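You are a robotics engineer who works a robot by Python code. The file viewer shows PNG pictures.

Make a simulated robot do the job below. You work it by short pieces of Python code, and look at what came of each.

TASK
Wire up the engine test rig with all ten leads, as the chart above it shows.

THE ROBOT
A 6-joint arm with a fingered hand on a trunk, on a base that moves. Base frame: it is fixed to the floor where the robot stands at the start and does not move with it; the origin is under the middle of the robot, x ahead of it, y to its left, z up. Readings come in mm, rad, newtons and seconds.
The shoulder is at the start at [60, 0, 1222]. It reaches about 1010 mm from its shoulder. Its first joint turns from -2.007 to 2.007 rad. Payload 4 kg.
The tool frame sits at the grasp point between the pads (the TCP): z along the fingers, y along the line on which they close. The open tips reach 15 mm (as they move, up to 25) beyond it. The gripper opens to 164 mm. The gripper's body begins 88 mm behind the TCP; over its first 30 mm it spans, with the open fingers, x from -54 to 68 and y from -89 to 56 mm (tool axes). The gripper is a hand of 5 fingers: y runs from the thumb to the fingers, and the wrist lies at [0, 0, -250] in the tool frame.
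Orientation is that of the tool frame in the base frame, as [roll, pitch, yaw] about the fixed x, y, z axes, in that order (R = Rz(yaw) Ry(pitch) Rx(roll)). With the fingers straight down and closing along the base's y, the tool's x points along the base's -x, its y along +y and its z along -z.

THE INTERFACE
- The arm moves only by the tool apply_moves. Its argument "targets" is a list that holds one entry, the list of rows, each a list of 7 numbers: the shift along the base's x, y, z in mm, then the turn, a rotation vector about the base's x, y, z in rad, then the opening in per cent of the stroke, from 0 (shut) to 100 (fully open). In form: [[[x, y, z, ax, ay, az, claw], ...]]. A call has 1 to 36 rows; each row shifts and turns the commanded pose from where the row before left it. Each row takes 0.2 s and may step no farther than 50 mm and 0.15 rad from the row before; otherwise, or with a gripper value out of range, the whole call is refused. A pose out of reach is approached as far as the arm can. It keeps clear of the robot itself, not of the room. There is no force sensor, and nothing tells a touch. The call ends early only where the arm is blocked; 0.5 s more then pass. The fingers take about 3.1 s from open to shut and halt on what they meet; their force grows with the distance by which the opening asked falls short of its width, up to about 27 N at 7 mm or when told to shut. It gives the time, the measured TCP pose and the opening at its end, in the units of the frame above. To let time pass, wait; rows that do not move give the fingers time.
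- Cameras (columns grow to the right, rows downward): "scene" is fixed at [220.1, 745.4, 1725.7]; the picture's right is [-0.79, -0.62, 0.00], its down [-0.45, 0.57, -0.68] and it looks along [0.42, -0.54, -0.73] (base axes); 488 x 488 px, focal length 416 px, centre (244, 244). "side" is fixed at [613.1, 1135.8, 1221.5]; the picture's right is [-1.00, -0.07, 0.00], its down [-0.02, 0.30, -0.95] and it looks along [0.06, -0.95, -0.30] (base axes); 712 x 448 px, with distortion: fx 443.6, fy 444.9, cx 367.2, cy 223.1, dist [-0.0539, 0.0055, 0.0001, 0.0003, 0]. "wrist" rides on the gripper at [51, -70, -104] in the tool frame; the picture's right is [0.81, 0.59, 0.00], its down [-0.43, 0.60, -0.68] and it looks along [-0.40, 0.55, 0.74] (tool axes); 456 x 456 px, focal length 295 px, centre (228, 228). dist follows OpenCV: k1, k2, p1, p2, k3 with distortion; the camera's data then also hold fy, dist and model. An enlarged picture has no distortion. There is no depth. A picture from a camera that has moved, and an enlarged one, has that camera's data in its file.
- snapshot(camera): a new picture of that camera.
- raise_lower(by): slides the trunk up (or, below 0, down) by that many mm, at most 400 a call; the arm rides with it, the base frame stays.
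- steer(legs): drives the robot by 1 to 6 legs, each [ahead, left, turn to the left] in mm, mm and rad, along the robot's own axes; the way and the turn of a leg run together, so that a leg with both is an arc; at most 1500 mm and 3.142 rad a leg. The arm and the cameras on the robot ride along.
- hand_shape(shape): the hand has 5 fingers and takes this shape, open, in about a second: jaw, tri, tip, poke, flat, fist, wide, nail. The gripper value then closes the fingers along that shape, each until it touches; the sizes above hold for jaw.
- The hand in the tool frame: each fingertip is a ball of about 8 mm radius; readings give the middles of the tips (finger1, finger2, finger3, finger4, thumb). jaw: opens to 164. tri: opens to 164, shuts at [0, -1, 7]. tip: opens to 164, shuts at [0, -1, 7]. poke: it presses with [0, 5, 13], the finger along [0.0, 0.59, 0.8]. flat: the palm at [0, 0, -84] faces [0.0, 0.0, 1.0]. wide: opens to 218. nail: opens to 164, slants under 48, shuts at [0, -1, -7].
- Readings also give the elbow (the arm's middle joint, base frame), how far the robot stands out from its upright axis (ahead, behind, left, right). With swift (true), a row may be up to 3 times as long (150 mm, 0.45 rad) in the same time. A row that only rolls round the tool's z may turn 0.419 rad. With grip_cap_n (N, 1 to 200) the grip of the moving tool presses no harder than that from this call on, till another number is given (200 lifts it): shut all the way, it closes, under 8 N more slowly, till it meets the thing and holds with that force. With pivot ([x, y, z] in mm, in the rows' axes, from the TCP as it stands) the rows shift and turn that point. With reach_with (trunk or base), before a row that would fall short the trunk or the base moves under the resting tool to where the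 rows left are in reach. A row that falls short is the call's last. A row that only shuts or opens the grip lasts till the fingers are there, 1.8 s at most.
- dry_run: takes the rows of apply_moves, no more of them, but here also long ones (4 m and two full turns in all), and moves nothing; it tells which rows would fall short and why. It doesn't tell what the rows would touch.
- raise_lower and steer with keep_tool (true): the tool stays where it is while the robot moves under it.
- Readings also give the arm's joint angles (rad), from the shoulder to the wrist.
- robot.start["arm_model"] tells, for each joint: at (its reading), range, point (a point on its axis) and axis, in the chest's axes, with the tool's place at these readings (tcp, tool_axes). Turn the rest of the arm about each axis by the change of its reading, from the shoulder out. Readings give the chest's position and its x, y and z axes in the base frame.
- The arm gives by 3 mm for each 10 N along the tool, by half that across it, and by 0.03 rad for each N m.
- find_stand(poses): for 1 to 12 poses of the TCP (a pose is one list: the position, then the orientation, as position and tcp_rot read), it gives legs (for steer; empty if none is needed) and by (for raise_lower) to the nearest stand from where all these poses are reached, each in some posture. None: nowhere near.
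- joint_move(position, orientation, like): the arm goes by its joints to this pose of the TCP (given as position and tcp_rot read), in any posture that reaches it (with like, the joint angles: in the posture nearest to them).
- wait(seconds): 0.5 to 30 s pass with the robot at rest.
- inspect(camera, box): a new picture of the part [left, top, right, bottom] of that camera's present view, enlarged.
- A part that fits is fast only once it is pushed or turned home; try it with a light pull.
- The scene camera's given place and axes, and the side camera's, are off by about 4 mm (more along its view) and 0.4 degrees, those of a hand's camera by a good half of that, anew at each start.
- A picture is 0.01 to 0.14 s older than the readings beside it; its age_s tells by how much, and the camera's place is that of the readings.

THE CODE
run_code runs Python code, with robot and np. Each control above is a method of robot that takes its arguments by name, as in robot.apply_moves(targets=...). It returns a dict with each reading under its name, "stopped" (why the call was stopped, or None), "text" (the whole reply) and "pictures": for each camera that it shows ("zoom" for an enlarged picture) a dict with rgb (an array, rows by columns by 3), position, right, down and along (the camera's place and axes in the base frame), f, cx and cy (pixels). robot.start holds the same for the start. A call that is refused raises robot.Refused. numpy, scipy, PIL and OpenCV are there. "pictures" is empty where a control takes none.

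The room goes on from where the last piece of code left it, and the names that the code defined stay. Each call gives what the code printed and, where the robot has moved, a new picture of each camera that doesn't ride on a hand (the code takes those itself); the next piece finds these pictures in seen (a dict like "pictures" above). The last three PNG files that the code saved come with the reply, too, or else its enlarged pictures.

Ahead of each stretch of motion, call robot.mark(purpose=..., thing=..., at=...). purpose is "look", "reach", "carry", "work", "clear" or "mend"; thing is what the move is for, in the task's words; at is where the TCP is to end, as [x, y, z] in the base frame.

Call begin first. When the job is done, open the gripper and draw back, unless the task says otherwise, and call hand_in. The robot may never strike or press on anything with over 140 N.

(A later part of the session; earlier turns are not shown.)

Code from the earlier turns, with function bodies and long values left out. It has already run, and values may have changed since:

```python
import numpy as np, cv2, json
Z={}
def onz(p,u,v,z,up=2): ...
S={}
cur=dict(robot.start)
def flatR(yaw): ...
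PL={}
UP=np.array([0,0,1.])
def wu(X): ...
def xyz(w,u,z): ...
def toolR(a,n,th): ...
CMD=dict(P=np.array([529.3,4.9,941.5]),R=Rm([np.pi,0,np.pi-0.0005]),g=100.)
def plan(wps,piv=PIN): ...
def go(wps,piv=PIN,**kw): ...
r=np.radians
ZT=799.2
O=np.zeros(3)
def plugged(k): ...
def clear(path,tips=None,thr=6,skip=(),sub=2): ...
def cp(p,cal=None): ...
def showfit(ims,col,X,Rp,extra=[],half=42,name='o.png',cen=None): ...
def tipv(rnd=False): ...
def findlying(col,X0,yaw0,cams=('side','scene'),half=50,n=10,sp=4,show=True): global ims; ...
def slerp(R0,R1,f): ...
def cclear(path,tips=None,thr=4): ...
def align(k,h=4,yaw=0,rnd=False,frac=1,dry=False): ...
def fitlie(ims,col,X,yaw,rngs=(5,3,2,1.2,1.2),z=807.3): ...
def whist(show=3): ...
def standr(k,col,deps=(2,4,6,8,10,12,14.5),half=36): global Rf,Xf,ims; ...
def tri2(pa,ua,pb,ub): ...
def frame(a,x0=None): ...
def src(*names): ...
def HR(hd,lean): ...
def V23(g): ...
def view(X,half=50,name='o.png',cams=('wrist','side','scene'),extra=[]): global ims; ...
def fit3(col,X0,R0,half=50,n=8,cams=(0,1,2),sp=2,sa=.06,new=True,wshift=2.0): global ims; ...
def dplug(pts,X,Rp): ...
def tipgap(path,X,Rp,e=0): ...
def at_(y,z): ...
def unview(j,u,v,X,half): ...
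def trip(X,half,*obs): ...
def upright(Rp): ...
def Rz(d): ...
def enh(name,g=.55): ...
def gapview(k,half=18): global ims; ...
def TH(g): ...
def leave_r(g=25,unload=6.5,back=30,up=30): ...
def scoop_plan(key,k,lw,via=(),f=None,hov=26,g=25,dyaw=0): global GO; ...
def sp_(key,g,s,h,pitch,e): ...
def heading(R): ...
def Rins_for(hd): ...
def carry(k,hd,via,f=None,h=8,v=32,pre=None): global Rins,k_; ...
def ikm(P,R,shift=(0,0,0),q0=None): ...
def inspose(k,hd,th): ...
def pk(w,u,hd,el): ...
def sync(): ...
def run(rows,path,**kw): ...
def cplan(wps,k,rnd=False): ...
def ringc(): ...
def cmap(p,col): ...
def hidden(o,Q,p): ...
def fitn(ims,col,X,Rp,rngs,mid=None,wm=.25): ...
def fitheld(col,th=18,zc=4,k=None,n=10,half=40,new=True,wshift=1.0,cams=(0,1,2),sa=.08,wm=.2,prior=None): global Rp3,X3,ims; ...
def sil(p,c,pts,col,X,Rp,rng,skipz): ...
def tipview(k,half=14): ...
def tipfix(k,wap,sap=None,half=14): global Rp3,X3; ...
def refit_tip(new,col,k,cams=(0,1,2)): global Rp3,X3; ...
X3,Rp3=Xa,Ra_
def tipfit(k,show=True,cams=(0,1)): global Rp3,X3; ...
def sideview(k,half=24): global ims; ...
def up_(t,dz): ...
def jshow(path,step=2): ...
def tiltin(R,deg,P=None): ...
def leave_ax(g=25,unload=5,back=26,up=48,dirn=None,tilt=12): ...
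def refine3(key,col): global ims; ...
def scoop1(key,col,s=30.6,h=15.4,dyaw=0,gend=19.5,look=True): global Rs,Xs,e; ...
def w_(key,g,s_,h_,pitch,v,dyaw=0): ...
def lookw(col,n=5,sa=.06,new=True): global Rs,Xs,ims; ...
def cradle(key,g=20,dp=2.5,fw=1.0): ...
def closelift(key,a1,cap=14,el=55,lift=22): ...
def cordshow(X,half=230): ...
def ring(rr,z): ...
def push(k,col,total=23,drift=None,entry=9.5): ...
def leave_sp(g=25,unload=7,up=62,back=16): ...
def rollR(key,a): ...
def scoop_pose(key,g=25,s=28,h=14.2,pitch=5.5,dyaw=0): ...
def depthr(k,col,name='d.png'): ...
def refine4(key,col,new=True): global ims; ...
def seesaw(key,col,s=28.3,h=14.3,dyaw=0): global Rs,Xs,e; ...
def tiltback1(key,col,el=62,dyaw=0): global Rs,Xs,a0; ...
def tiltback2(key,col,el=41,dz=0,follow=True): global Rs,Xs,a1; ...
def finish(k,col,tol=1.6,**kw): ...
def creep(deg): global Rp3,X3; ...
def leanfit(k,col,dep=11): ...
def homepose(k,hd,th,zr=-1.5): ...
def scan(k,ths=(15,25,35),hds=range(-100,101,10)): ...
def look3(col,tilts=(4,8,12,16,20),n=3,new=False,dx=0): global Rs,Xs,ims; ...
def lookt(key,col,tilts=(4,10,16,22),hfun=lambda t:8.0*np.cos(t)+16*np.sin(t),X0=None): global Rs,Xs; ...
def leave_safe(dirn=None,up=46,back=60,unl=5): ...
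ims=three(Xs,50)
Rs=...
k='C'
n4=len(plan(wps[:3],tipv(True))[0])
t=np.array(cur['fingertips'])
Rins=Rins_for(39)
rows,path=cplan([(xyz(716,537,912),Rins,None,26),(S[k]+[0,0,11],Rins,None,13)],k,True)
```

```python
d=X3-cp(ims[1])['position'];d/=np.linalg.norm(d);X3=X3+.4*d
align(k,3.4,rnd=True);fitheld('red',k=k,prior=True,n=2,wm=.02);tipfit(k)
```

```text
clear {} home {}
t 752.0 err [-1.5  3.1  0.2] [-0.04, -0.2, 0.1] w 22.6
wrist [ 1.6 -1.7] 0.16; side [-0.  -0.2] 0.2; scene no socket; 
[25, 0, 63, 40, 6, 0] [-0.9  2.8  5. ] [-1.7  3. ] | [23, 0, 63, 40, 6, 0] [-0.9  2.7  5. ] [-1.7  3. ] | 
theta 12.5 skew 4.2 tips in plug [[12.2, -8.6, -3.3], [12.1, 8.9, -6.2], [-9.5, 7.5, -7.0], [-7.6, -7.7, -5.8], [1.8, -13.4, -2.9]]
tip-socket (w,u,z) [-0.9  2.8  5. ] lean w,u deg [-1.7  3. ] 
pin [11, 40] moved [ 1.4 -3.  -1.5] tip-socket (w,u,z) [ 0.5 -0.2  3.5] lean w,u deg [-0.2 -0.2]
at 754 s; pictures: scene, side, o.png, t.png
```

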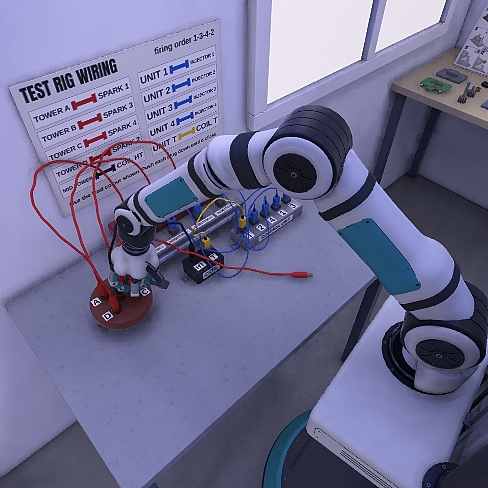

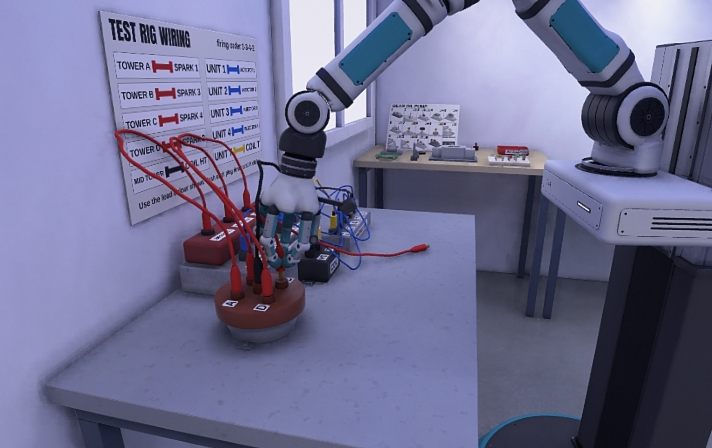

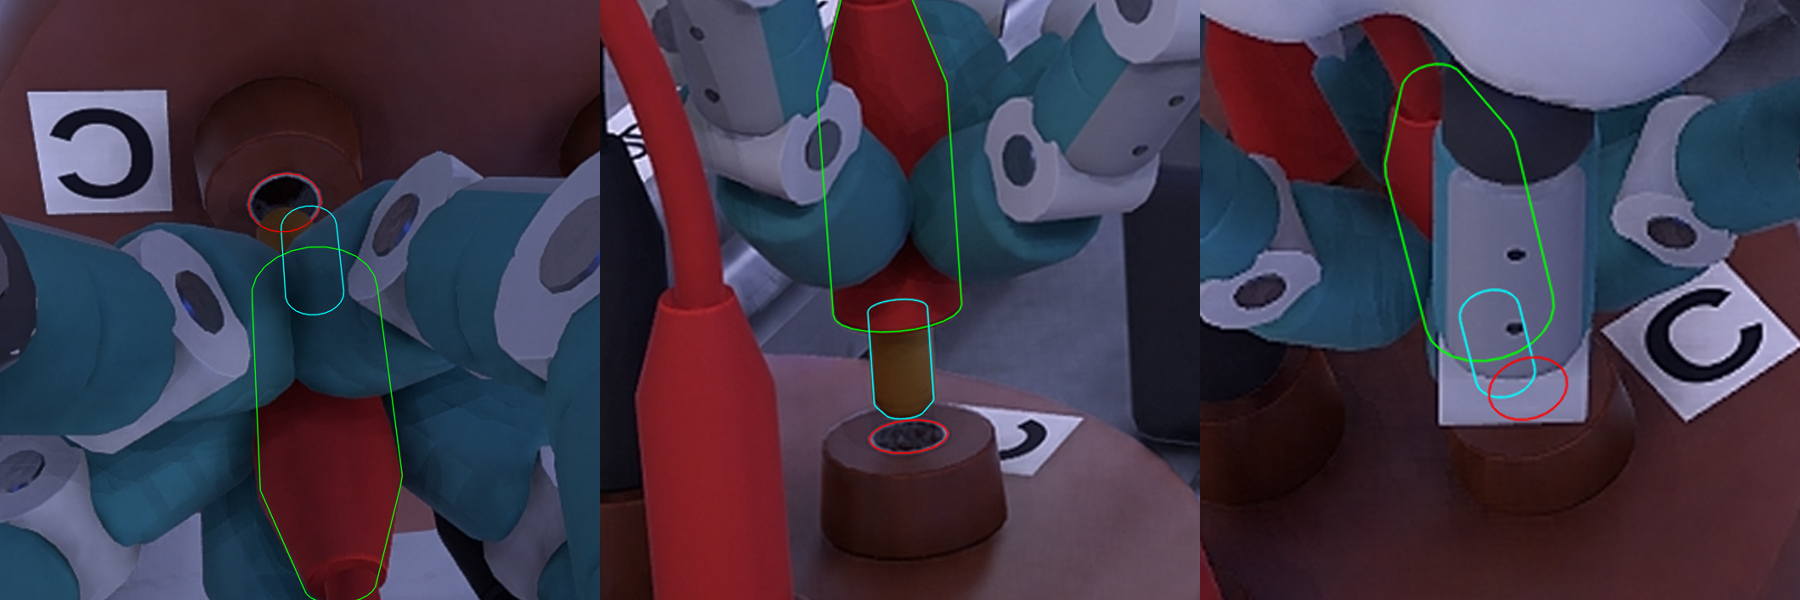

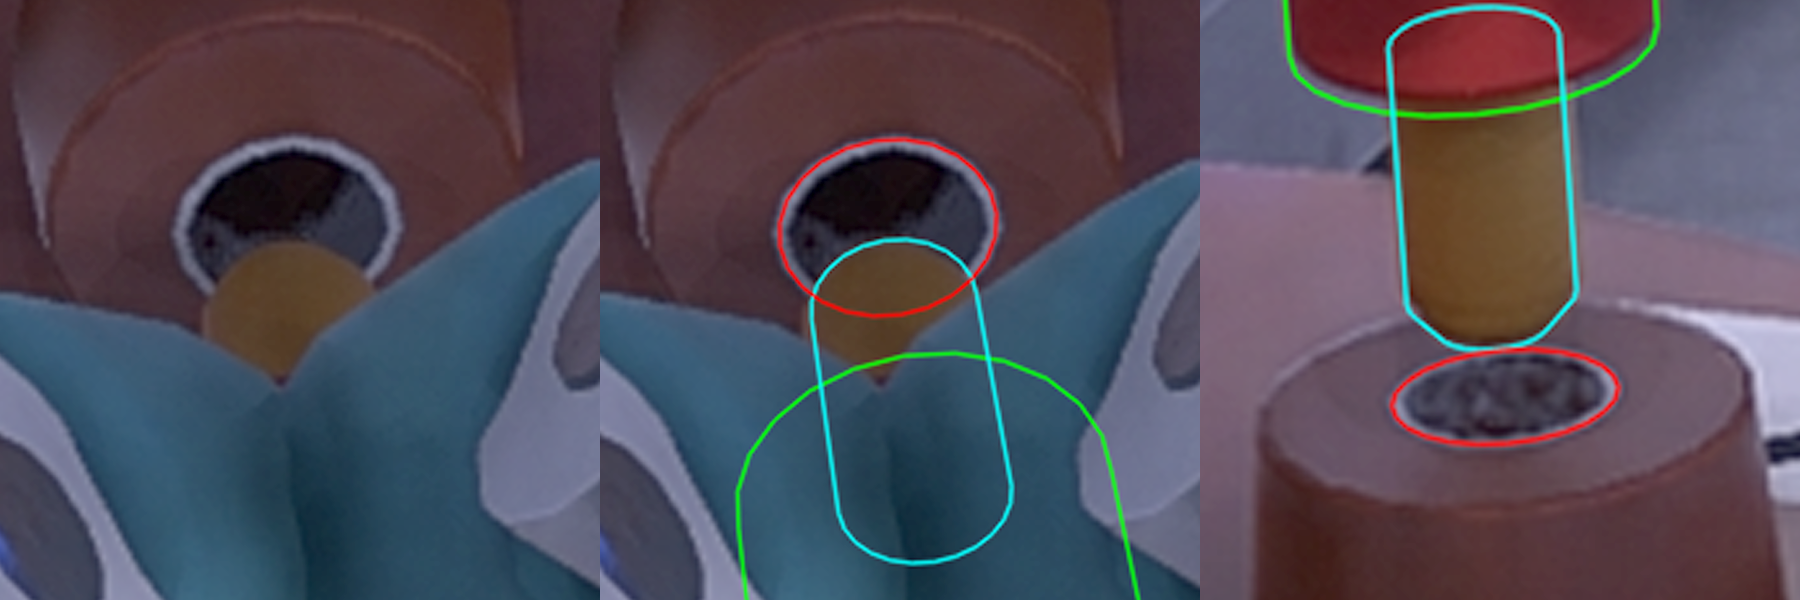

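```python
push(k,'red');leanfit(k,'red',13);
```

```text
clear {}
t 756.5 err [0.  2.1 3.2] [0.06, -0.33, 0.16] w 22.3
resists
[47, 61, 6] top leans (w,u) deg [-0.9  2.6] depth 5.8
at 756 s; pictures: scene, side, o.png
```

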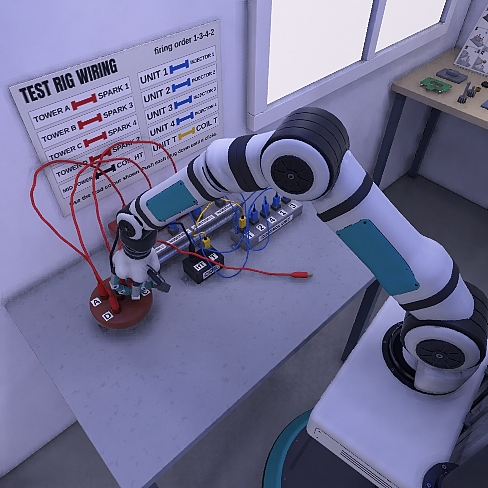

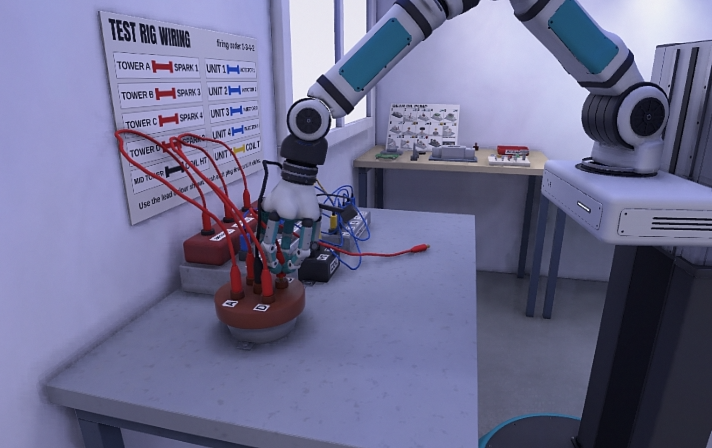

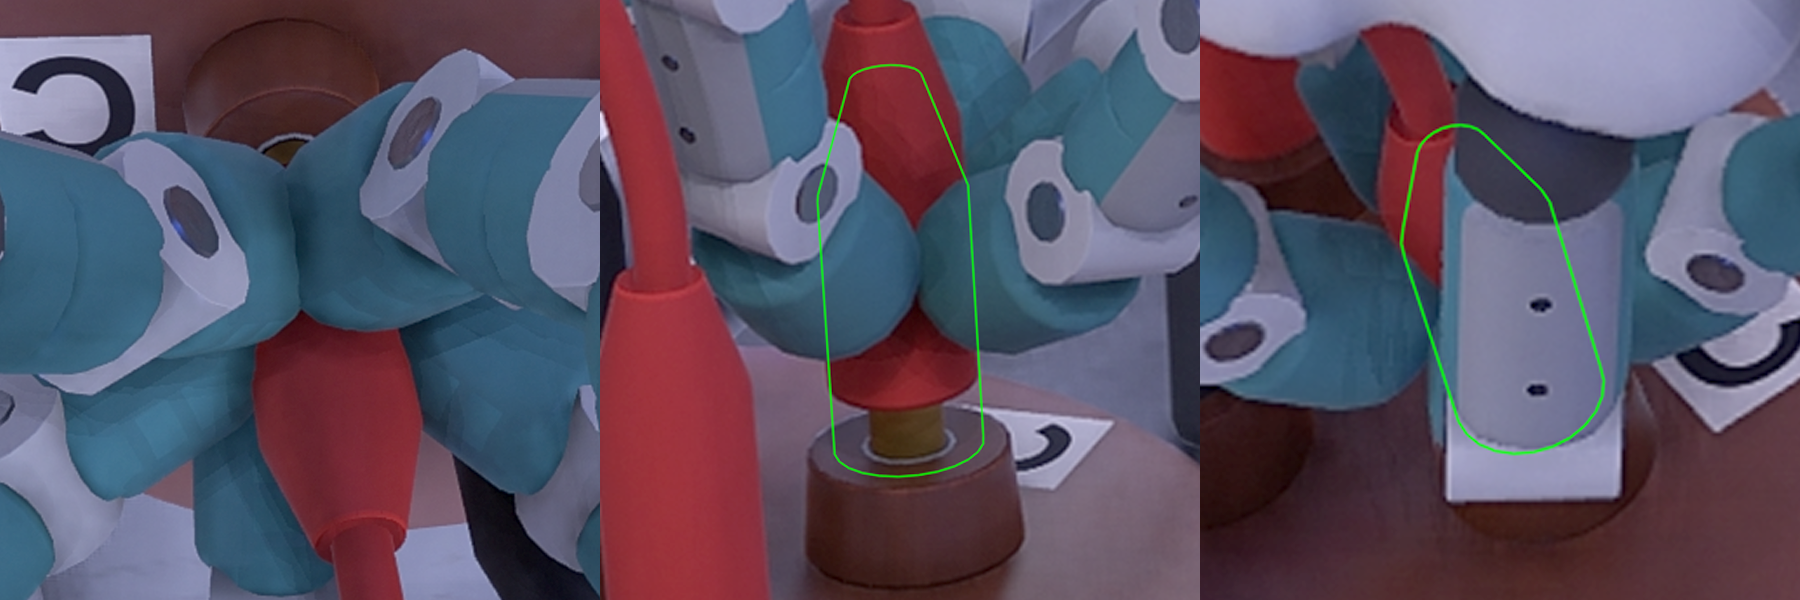

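```python
zc=CMD['R'][:,2]*[1,1,0];lat=zc*3.3+xyz(.2,-1.0,0);P0=CMD['P'].copy();z0=cur['position'][2]
go([(P0+lat*.4-[0,0,2],None,0,2.4),(P0+lat-[0,0,14.5],None,0,2.5)],O,grip_cap_n=27);print(cur['fingertips'],round(cur['position'][2]-z0,1));sideview(k);leanfit(k,'red',13);
```

```text
t 758.1 err [-1.2  2.6  9. ] [0.25, -0.43, 0.16] w 21.9
[[11.1, -4.9, 2.6], [10.5, 12.4, 3.7], [-10.6, 10.0, 4.0], [-9.1, -4.2, 1.9], [0.1, -9.5, 1.3]] -8.7
[46, 52, 6] top leans (w,u) deg [-0.3  1.1] depth 15.3
at 758 s; pictures: scene, side, o.png
```

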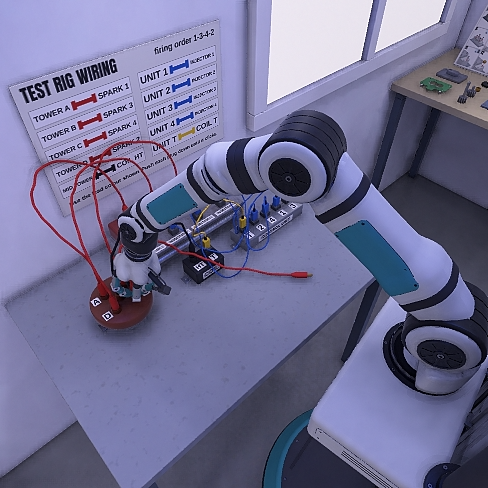

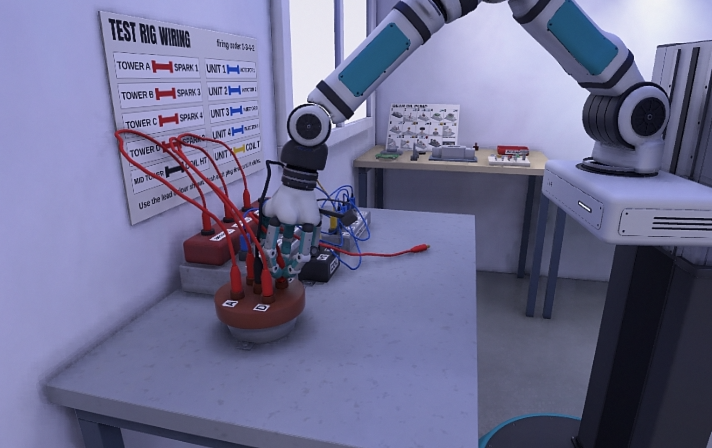

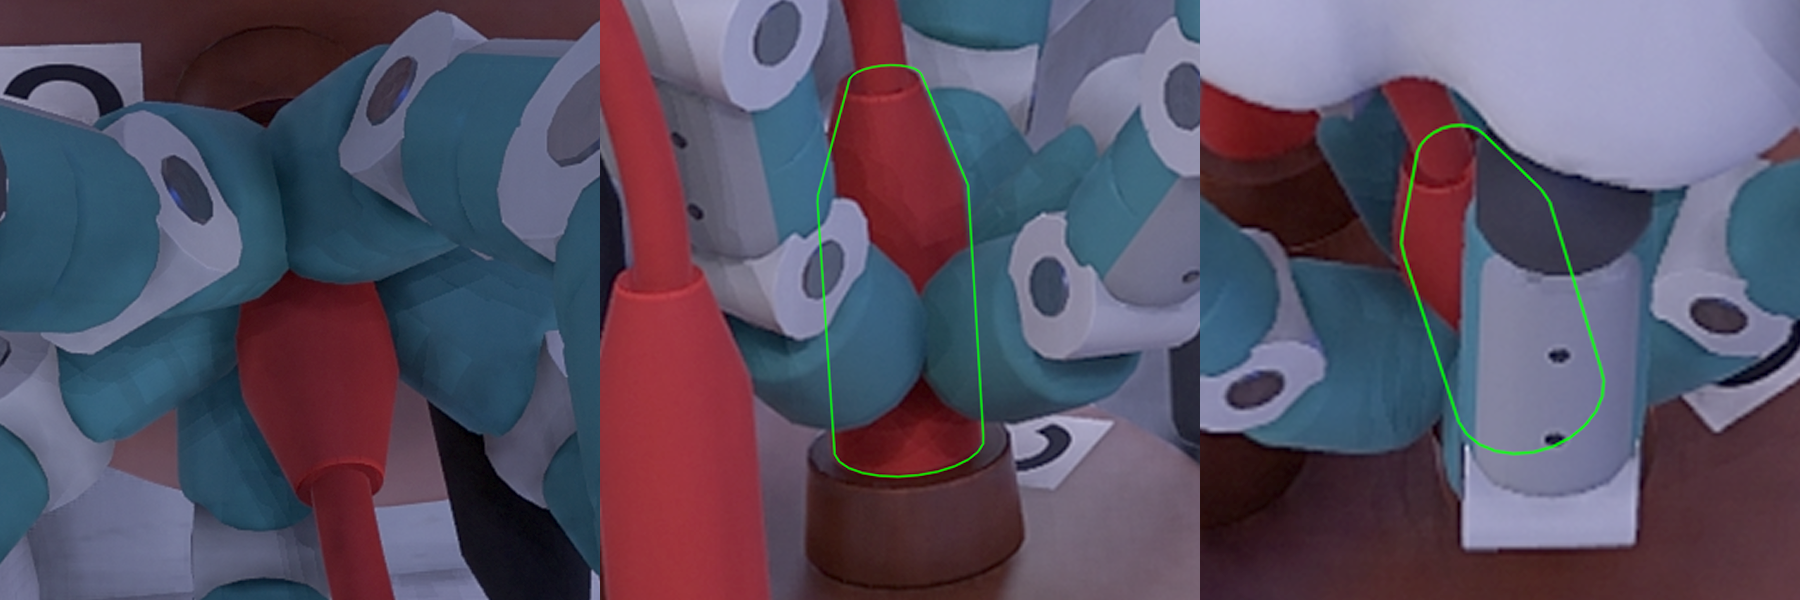

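```python
plugged(k);hv=CMD['R'][:,1]*[1,1,0];hv/=np.linalg.norm(hv)
lw=leave_safe(dirn=xyz(-1,0,0),unl=6,up=48,back=62);lw[3]=(lw[3][0]+hv*2.5+[0,0,4],None,21,13);lw[4]=(lw[4][0]+hv*3+[0,0,2],None,25,14)
rows,path=plan(lw,O);c=clear(path[1:],None,4);print(len(rows),c)
if min([v[0] for v in c.values()]+[9])>-1:
    robot.mark(purpose='clear',thing='plug in TOWER C',at=path[-1][0].round(0).tolist());run(rows,path);depthr('C','red');cordshow(xyz(680,340,900),290)
```

```text
11 {'pC/f1.7': (-9.9, 0), 'pC/f2.7': (-12.8, 0.5), 'pC/f3.7': (-10.0, 0), 'pC/f4.7': (-6.8, 0), 'pC/f5.7': (-6.9, 0.5), 'pB/f3.4': (3.1, 1), 'pD/f2.4': (4.0, 1)}
at 758 s; pictures: none, as the robot has not moved
```

```python
lw[0]=(lw[0][0],None,0,7);rows,path=plan(lw,O);c=clear(path[1:],None,4);print(len(rows),c)
if min([v[0] for v in c.values()]+[9])>-1:
    robot.mark(purpose='clear',thing='plug in TOWER C',at=path[-1][0].round(0).tolist());run(rows,path);depthr('C','red');cordshow(xyz(680,340,900),290)
```

```text
10 {'pB/f3.4': (3.1, 0), 'pD/f2.4': (4.0, 0), 'pC/f2.7': (2.5, 0)}
t 761.0 err [-0.2  1.9 -0.1] [0.09, -0.38, 0.22] w 42.9
C [113, 0, 25, 0] tip-socket (w,u,z) [ -0.7   1.2 -13.6] lean w,u deg [-2.   1.1]
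at 761 s; pictures: scene, side, d.png, cside.png, cscene.png
```

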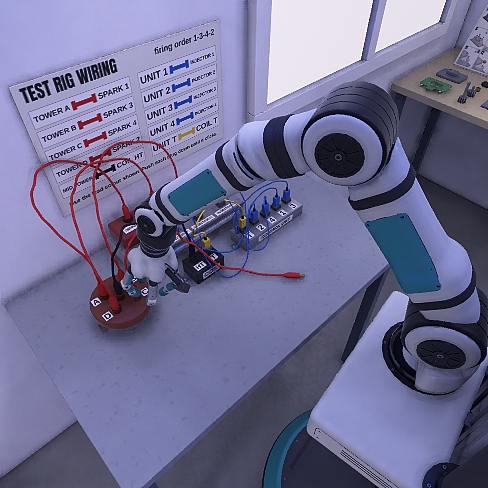

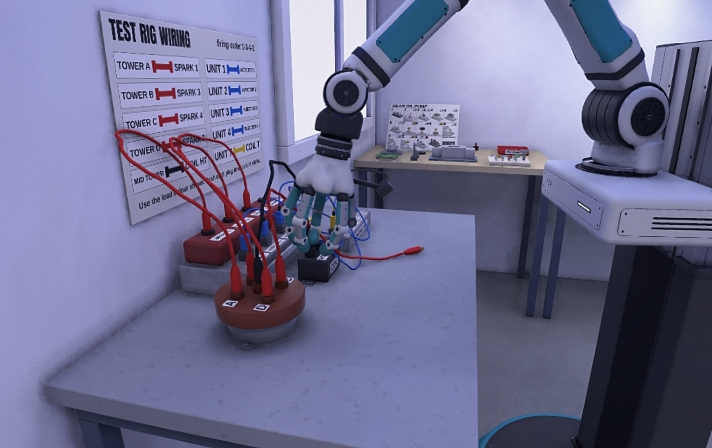

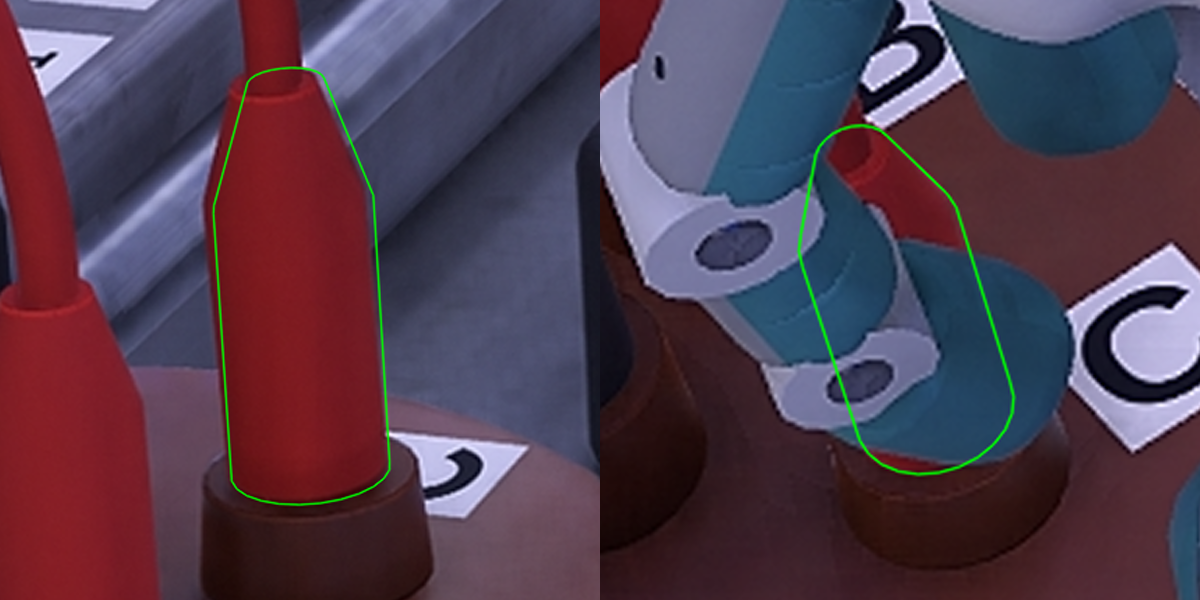

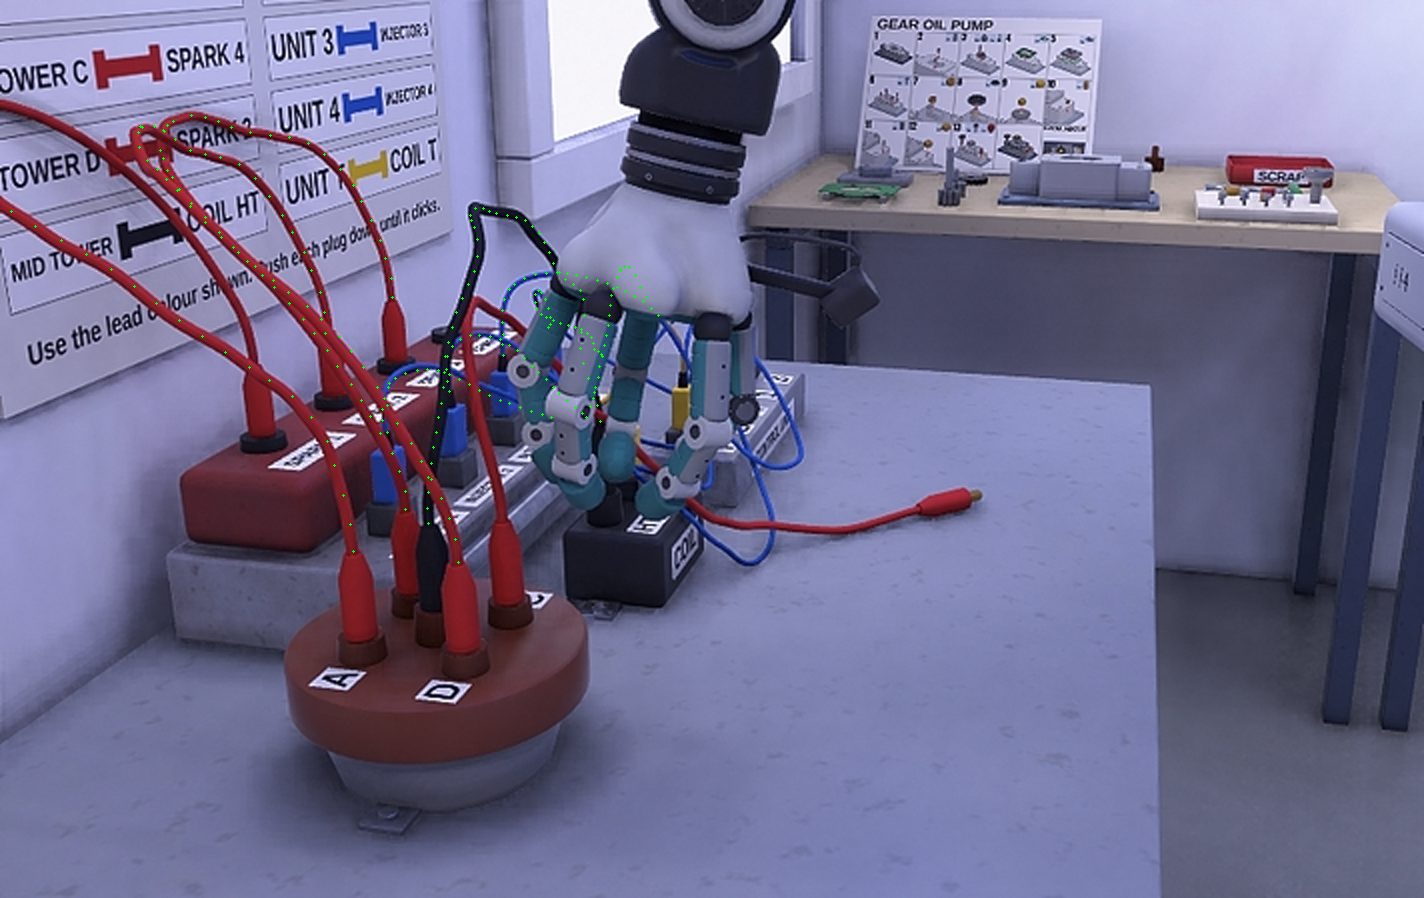

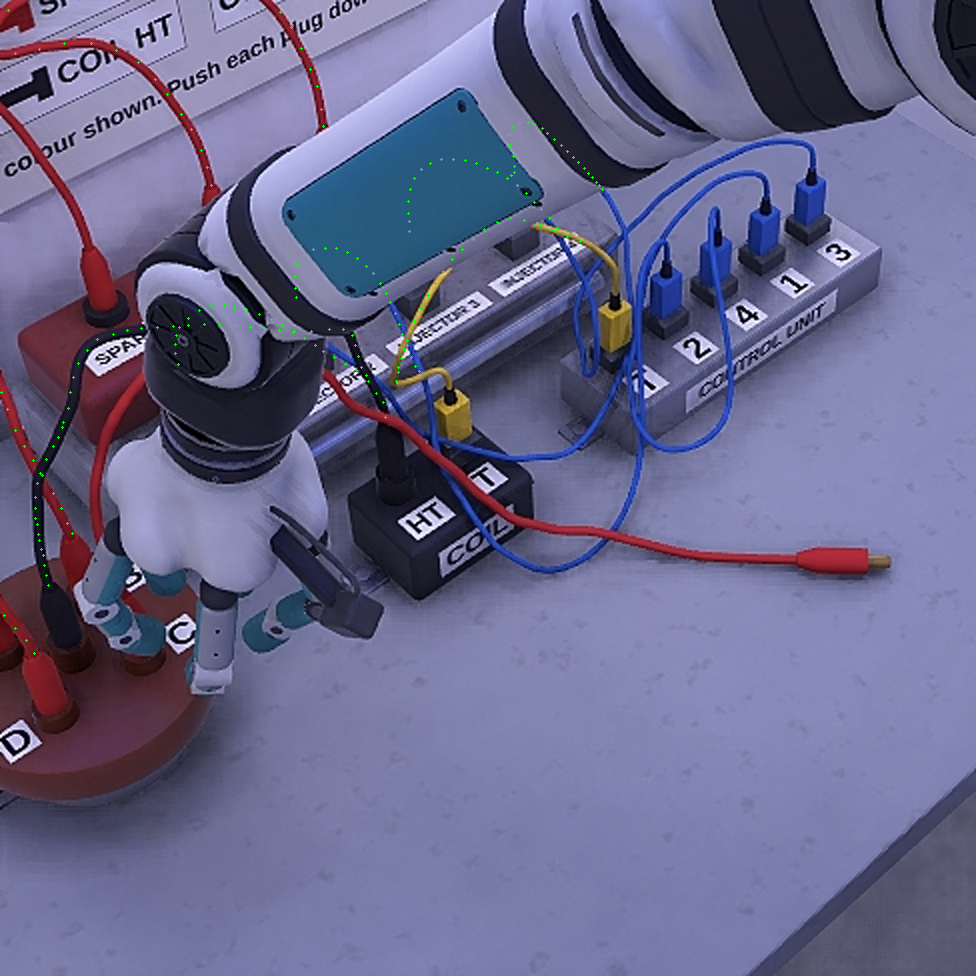

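```python
c=cp(Z['cscene']);X0=onz(c,840,560,807.3,2);Xb=onz(c,888,562,807.3,2);yw=np.arctan2(*(Xb-X0)[1::-1])
X,yaw=findlying('red',X0,yw,n=8,sp=3);X,yaw=fitlie(ims,'red',X,yaw);PL['R4r']=(X,yaw);print(wu(X),np.degrees(yaw)+9);showfit(ims,'red',X,flatR(yaw),half=50)
a_=flatR(yaw)[:,2]
for el in(84,62,48,41,36):
    R_=toolR(a_,-UP,r(el));Q=X-a_*14;Q[2]=ZT+13.5;P_=Q-R_@V23(20);print(el,ikm(P_,R_),clear([(P_,R_,20)],None,6,skip=('table',)),cclear([(P_,R_,20)]))
Pp,Rt=scoop_pose('R4r');R0=CMD['R'].copy()
rows,path=plan([(xyz(595,440,945),slerp(R0,Rt,.25),25,40),(xyz(550,270,925),slerp(R0,Rt,.8),25,44),(Pp+[0,0,52],Rt,25,36),(Pp+[0,0,22],Rt,25,16)],O)
print(len(rows),clear(path,None,6),cclear(path),robot.dry_run(targets=[rows])['text'][:30]);jshow(path)
for th in(28,22,17,12):
    print(th,[(hd,round(float(ikm(*inspose('S4',hd,th))[0]),0)) for hd in(-10,0,10,20,30)])
```

```text
inliers 217 fit n [109, 132] mad 0.1 X(wu) [544.6 164.7 806.4] axis [-0.719, -0.695, 0.011]
[544.2 165.6 807.3] -134.93546213162776
84 (np.float64(25.57013598739624), array([ 24.,  36., 121., -12.,  26., -50.])) {} {}
62 (np.float64(32.45388371255061), array([ 15.,  44., 110., -29.,  49., -27.])) {} {}
48 (np.float64(17.401525299974484), array([ 10.,  51., 101., -32.,  64., -22.])) {} {}
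41 (np.float64(9.938922486895498), array([  8.,  55.,  97., -34.,  71., -20.])) {} {}
36 (np.float64(4.649516345634272), array([  7.,  59.,  93., -35.,  76., -20.])) {} {}
15 {} {} every row is in reach
fingerti
max step 4.0 at 0 J5 [32.0, 31.0, 32.0, 34.0, 35.0, 33.0, 31.0, 28.0] J4 [6.0, 6.0, 5.0, 2.0, -2.0, -5.0, -9.0, -10.0] J6 end -51.0 J3 max 127.0
28 [(-10, 45.0), (0, 44.0), (10, 41.0), (20, 36.0), (30, 28.0)]
22 [(-10, 34.0), (0, 33.0), (10, 30.0), (20, 26.0), (30, 20.0)]
17 [(-10, 22.0), (0, 22.0), (10, 19.0), (20, 15.0), (30, -99.0)]
12 [(-10, -99.0), (0, -99.0), (10, -99.0), (20, -99.0), (30, -99.0)]
at 761 s; pictures: scene, side, o.png
```

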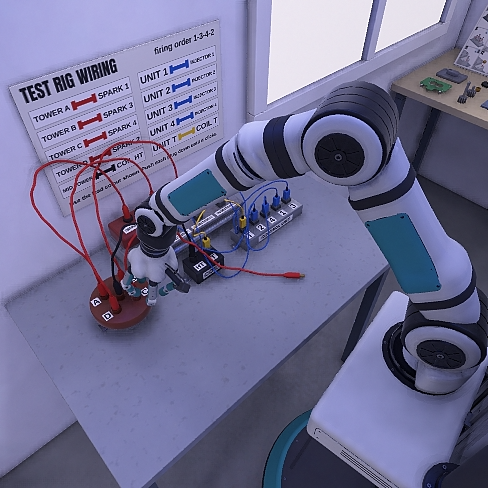

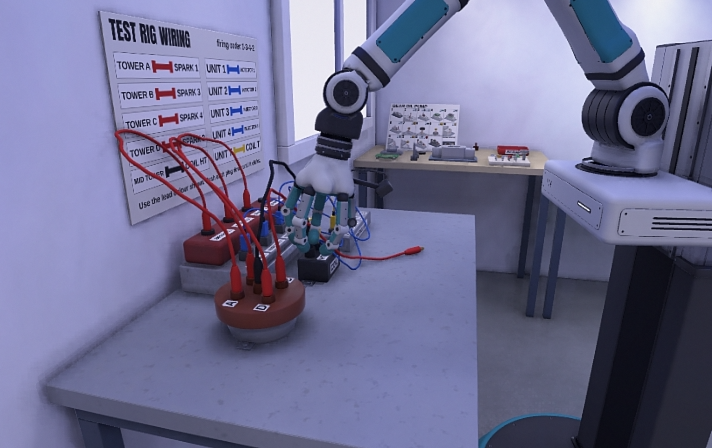

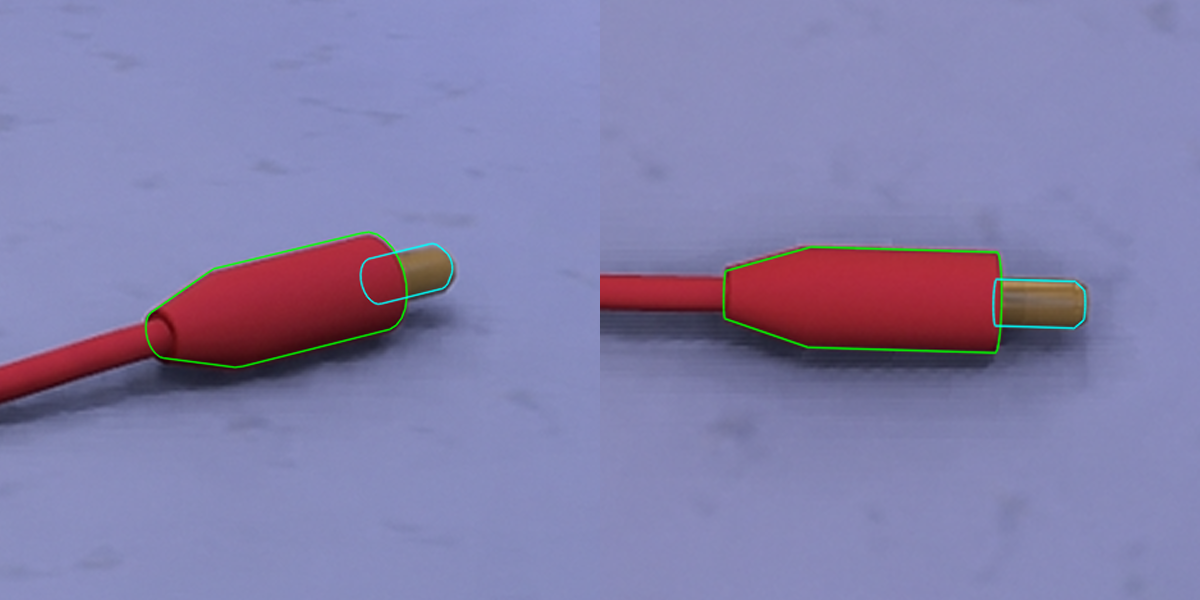

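```python
robot.mark(purpose='reach',thing='red lead plug',at=Pp.round(0).tolist())
run(rows,path);depthr('C','red');refine4('R4r','red')
```

```text
t 765.0 err [-0.7  2.   0.7] [0.43, -0.21, -0.24] w 42.8
C [110, 0, 81, 0] tip-socket (w,u,z) [ -0.4   0.3 -13.4] lean w,u deg [-1.7 -0. ] 
115 moved [-1.3  0.9  0. ] -0.1
at 765 s; pictures: scene, side, d.png, o.png
```

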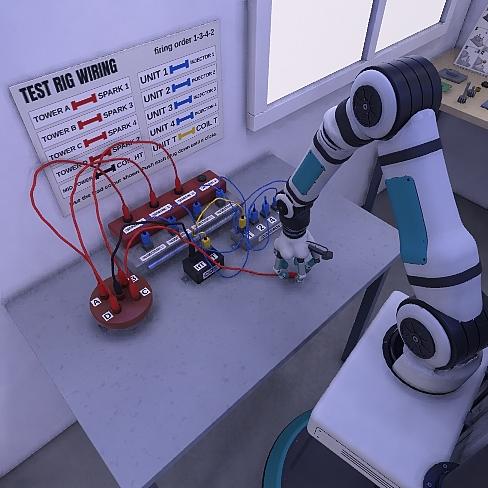

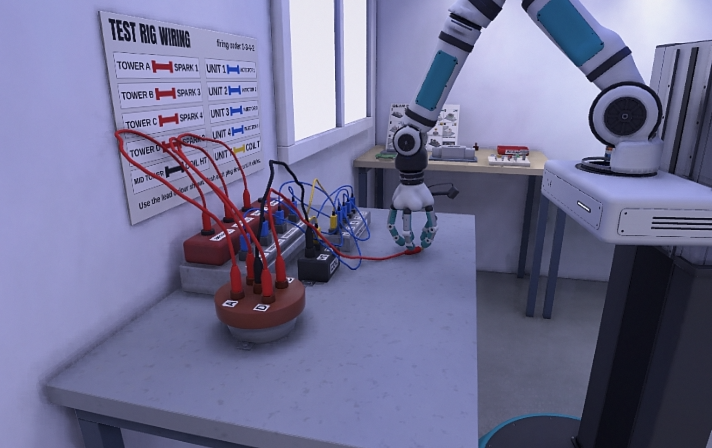

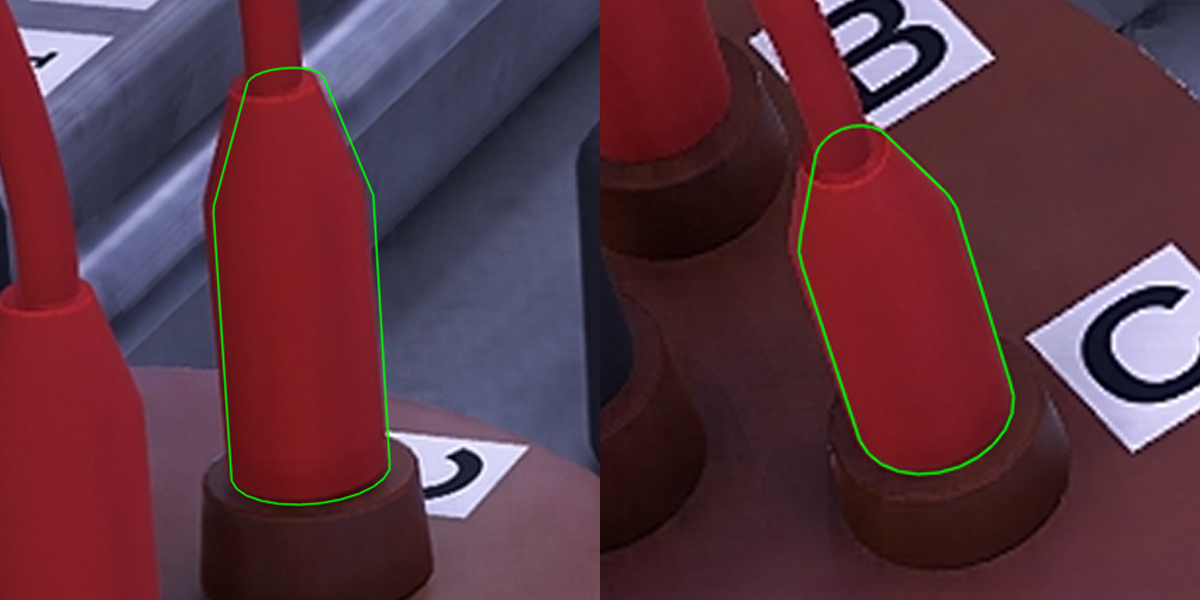

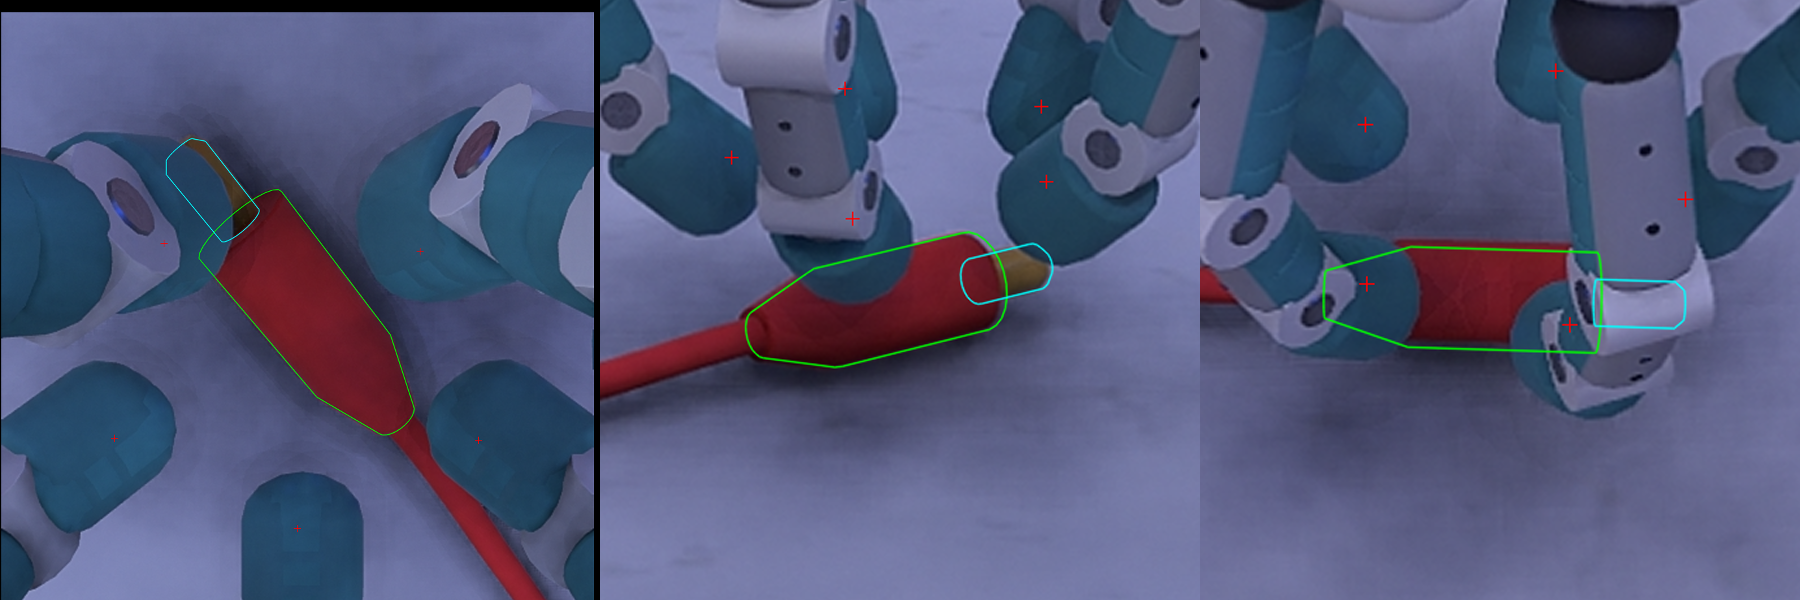

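```python
seesaw('R4r','red',s=29)
```

```text
t 766.6 err [-0.3  2.9  1.4] [0.3, -0.02, -0.08] w 42.2
[40, 0, 89, 0] hand offset [-0.5  0.6  0. ] tilt 16.4 h 11.9 theta 68.3 skew 0.3 tips in plug [[29.2, -4.5, 6.2], [19.7, 7.5, -23.9], [-14.0, 7.2, -23.4], [-24.8, -4.5, 6.1], [1.7, -11.0, 25.4]] tips h [14.7, 11.5, 11.5, 14.4, 15.3]
at 767 s; pictures: scene, side, o.png
```

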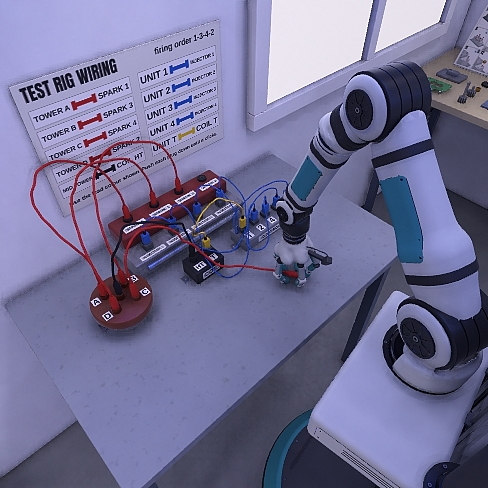

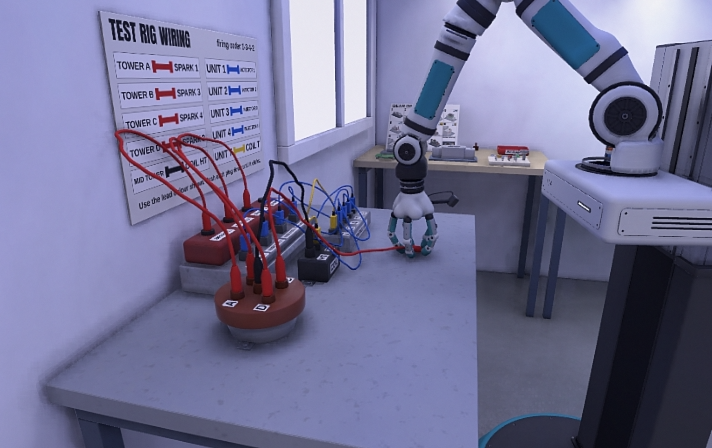

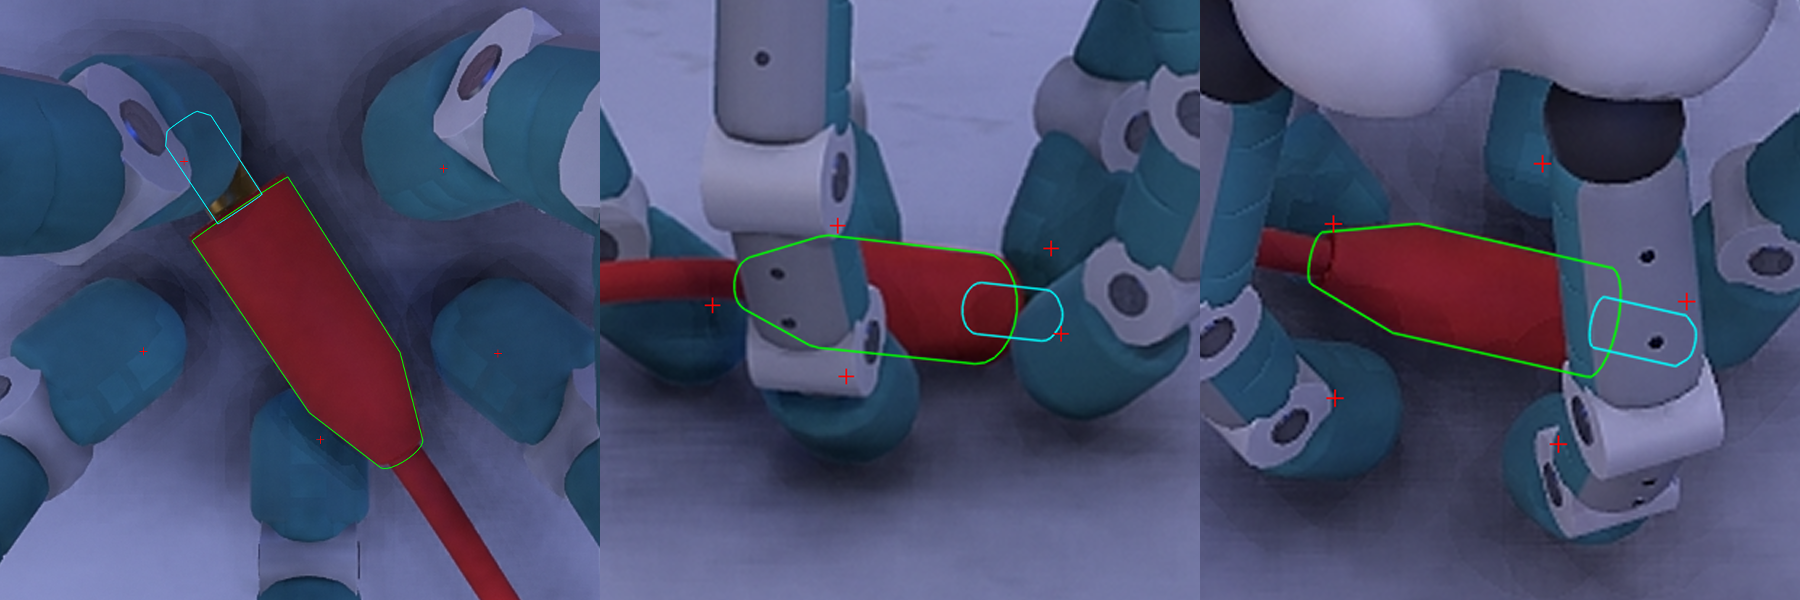

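```python
go(cradle('R4r',fw=1.0),O,grip_cap_n=8);print(cur['fingertips']);lookw('red')
t=np.array(cur['fingertips'])
if abs(t[1,0]-t[2,0])<27 and -np.degrees(np.arcsin(Rs[2,2]))>14: tiltback1('R4r','red',dyaw=-1)
```

```text
t 768.1 err [ 1.   1.4 -0.7] [0.18, -0.15, -0.14] w 33.9
[[15.5, -5.9, 1.8], [11.1, 14.6, 1.7], [-9.7, 14.6, 3.9], [-15.2, -4.5, 1.5], [-0.3, -20.0, 4.3]]
[19, 0, 55, 0] hand offset [0.  0.6 0. ] tilt 29.7 h 17.9 theta 52.4 skew -3.3 tips in plug [[15.3, -3.3, 9.1], [9.9, 9.1, -6.9], [-10.7, 10.8, -4.4], [-15.5, -2.7, 9.6], [0.2, -10.0, 22.7]] tips h [15.8, 13.2, 11.0, 15.9, 15.2]
t 769.4 err [0.3 1.6 1.4] [-0.05, -0.32, 0.12] w 31.3
[[21.5, -7.4, 5.9], [13.6, 17.5, 6.2], [-14.2, 17.8, 5.7], [-20.6, -6.8, 6.6], [-0.4, -24.8, 6.4]]
[40, 0, 43, 13] hand offset [-1.2  0.7  0. ] tilt -1.0 h 17.8 theta 63.2 skew -3.4 tips in plug [[22.5, -7.4, 9.1], [13.3, 4.0, -12.5], [-14.5, 3.7, -11.4], [-19.6, -6.5, 11.3], [1.5, -14.8, 26.1]] tips h [25.3, 13.5, 13.9, 24.6, 33.1]
at 770 s; pictures: scene, side, o.png
```

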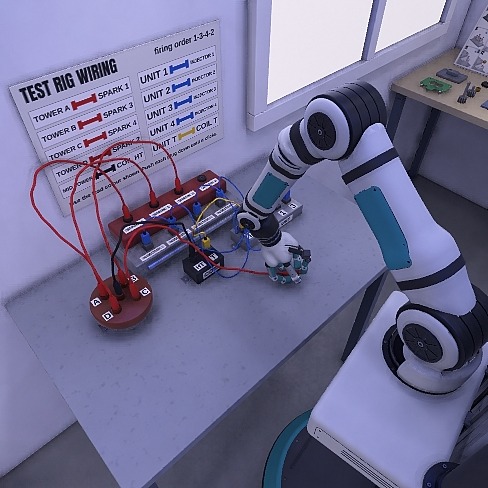

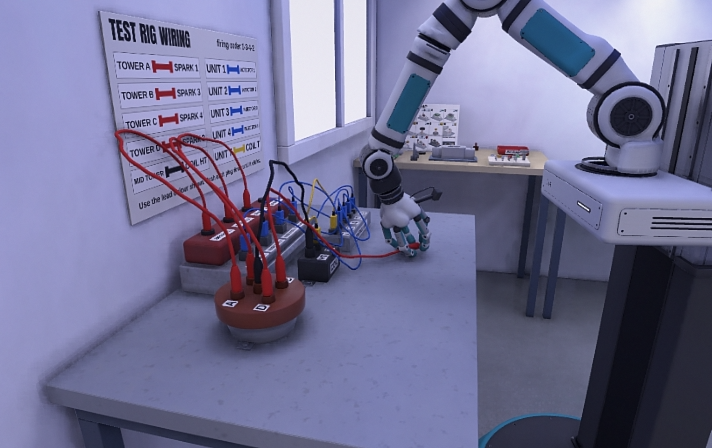

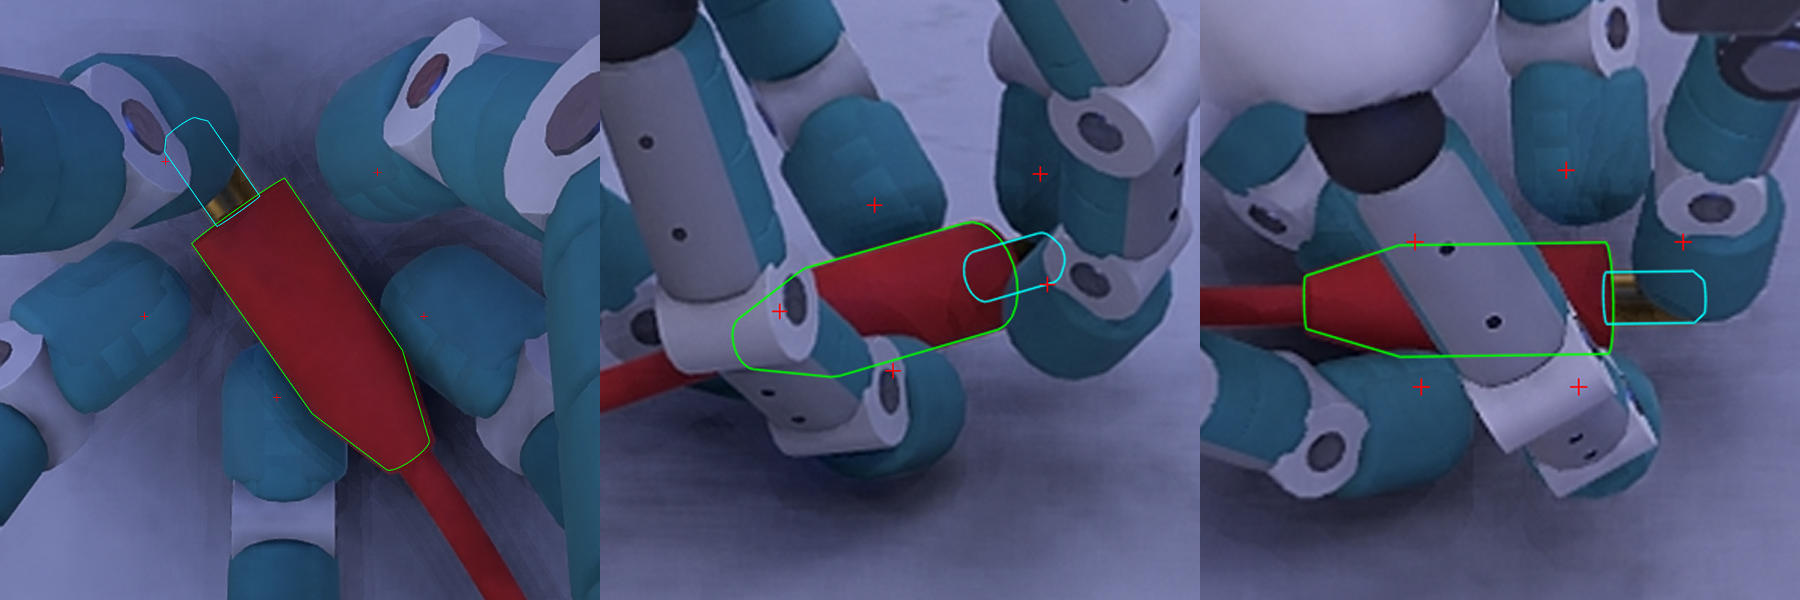

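```python
tiltback2('R4r','red',el=37.5,dz=-1.2)
```

```text
{} {} {}
t 771.0 err [0.4 2.2 1.9] [-0.11, -0.14, -0.03] w 33.5
[61, 0, 55, 48] hand offset [-1.1  1.5  0. ] tilt -10.0 h 16.9 theta 47.5 skew -0.4 tips in plug [[23.2, -15.7, 6.3], [13.6, 1.9, -13.1], [-15.5, 2.5, -13.3], [-22.7, -14.9, 6.2], [0.2, -26.7, 19.5]] tips h [33.4, 12.8, 12.2, 32.7, 46.6]
at 771 s; pictures: scene, side, o.png
```

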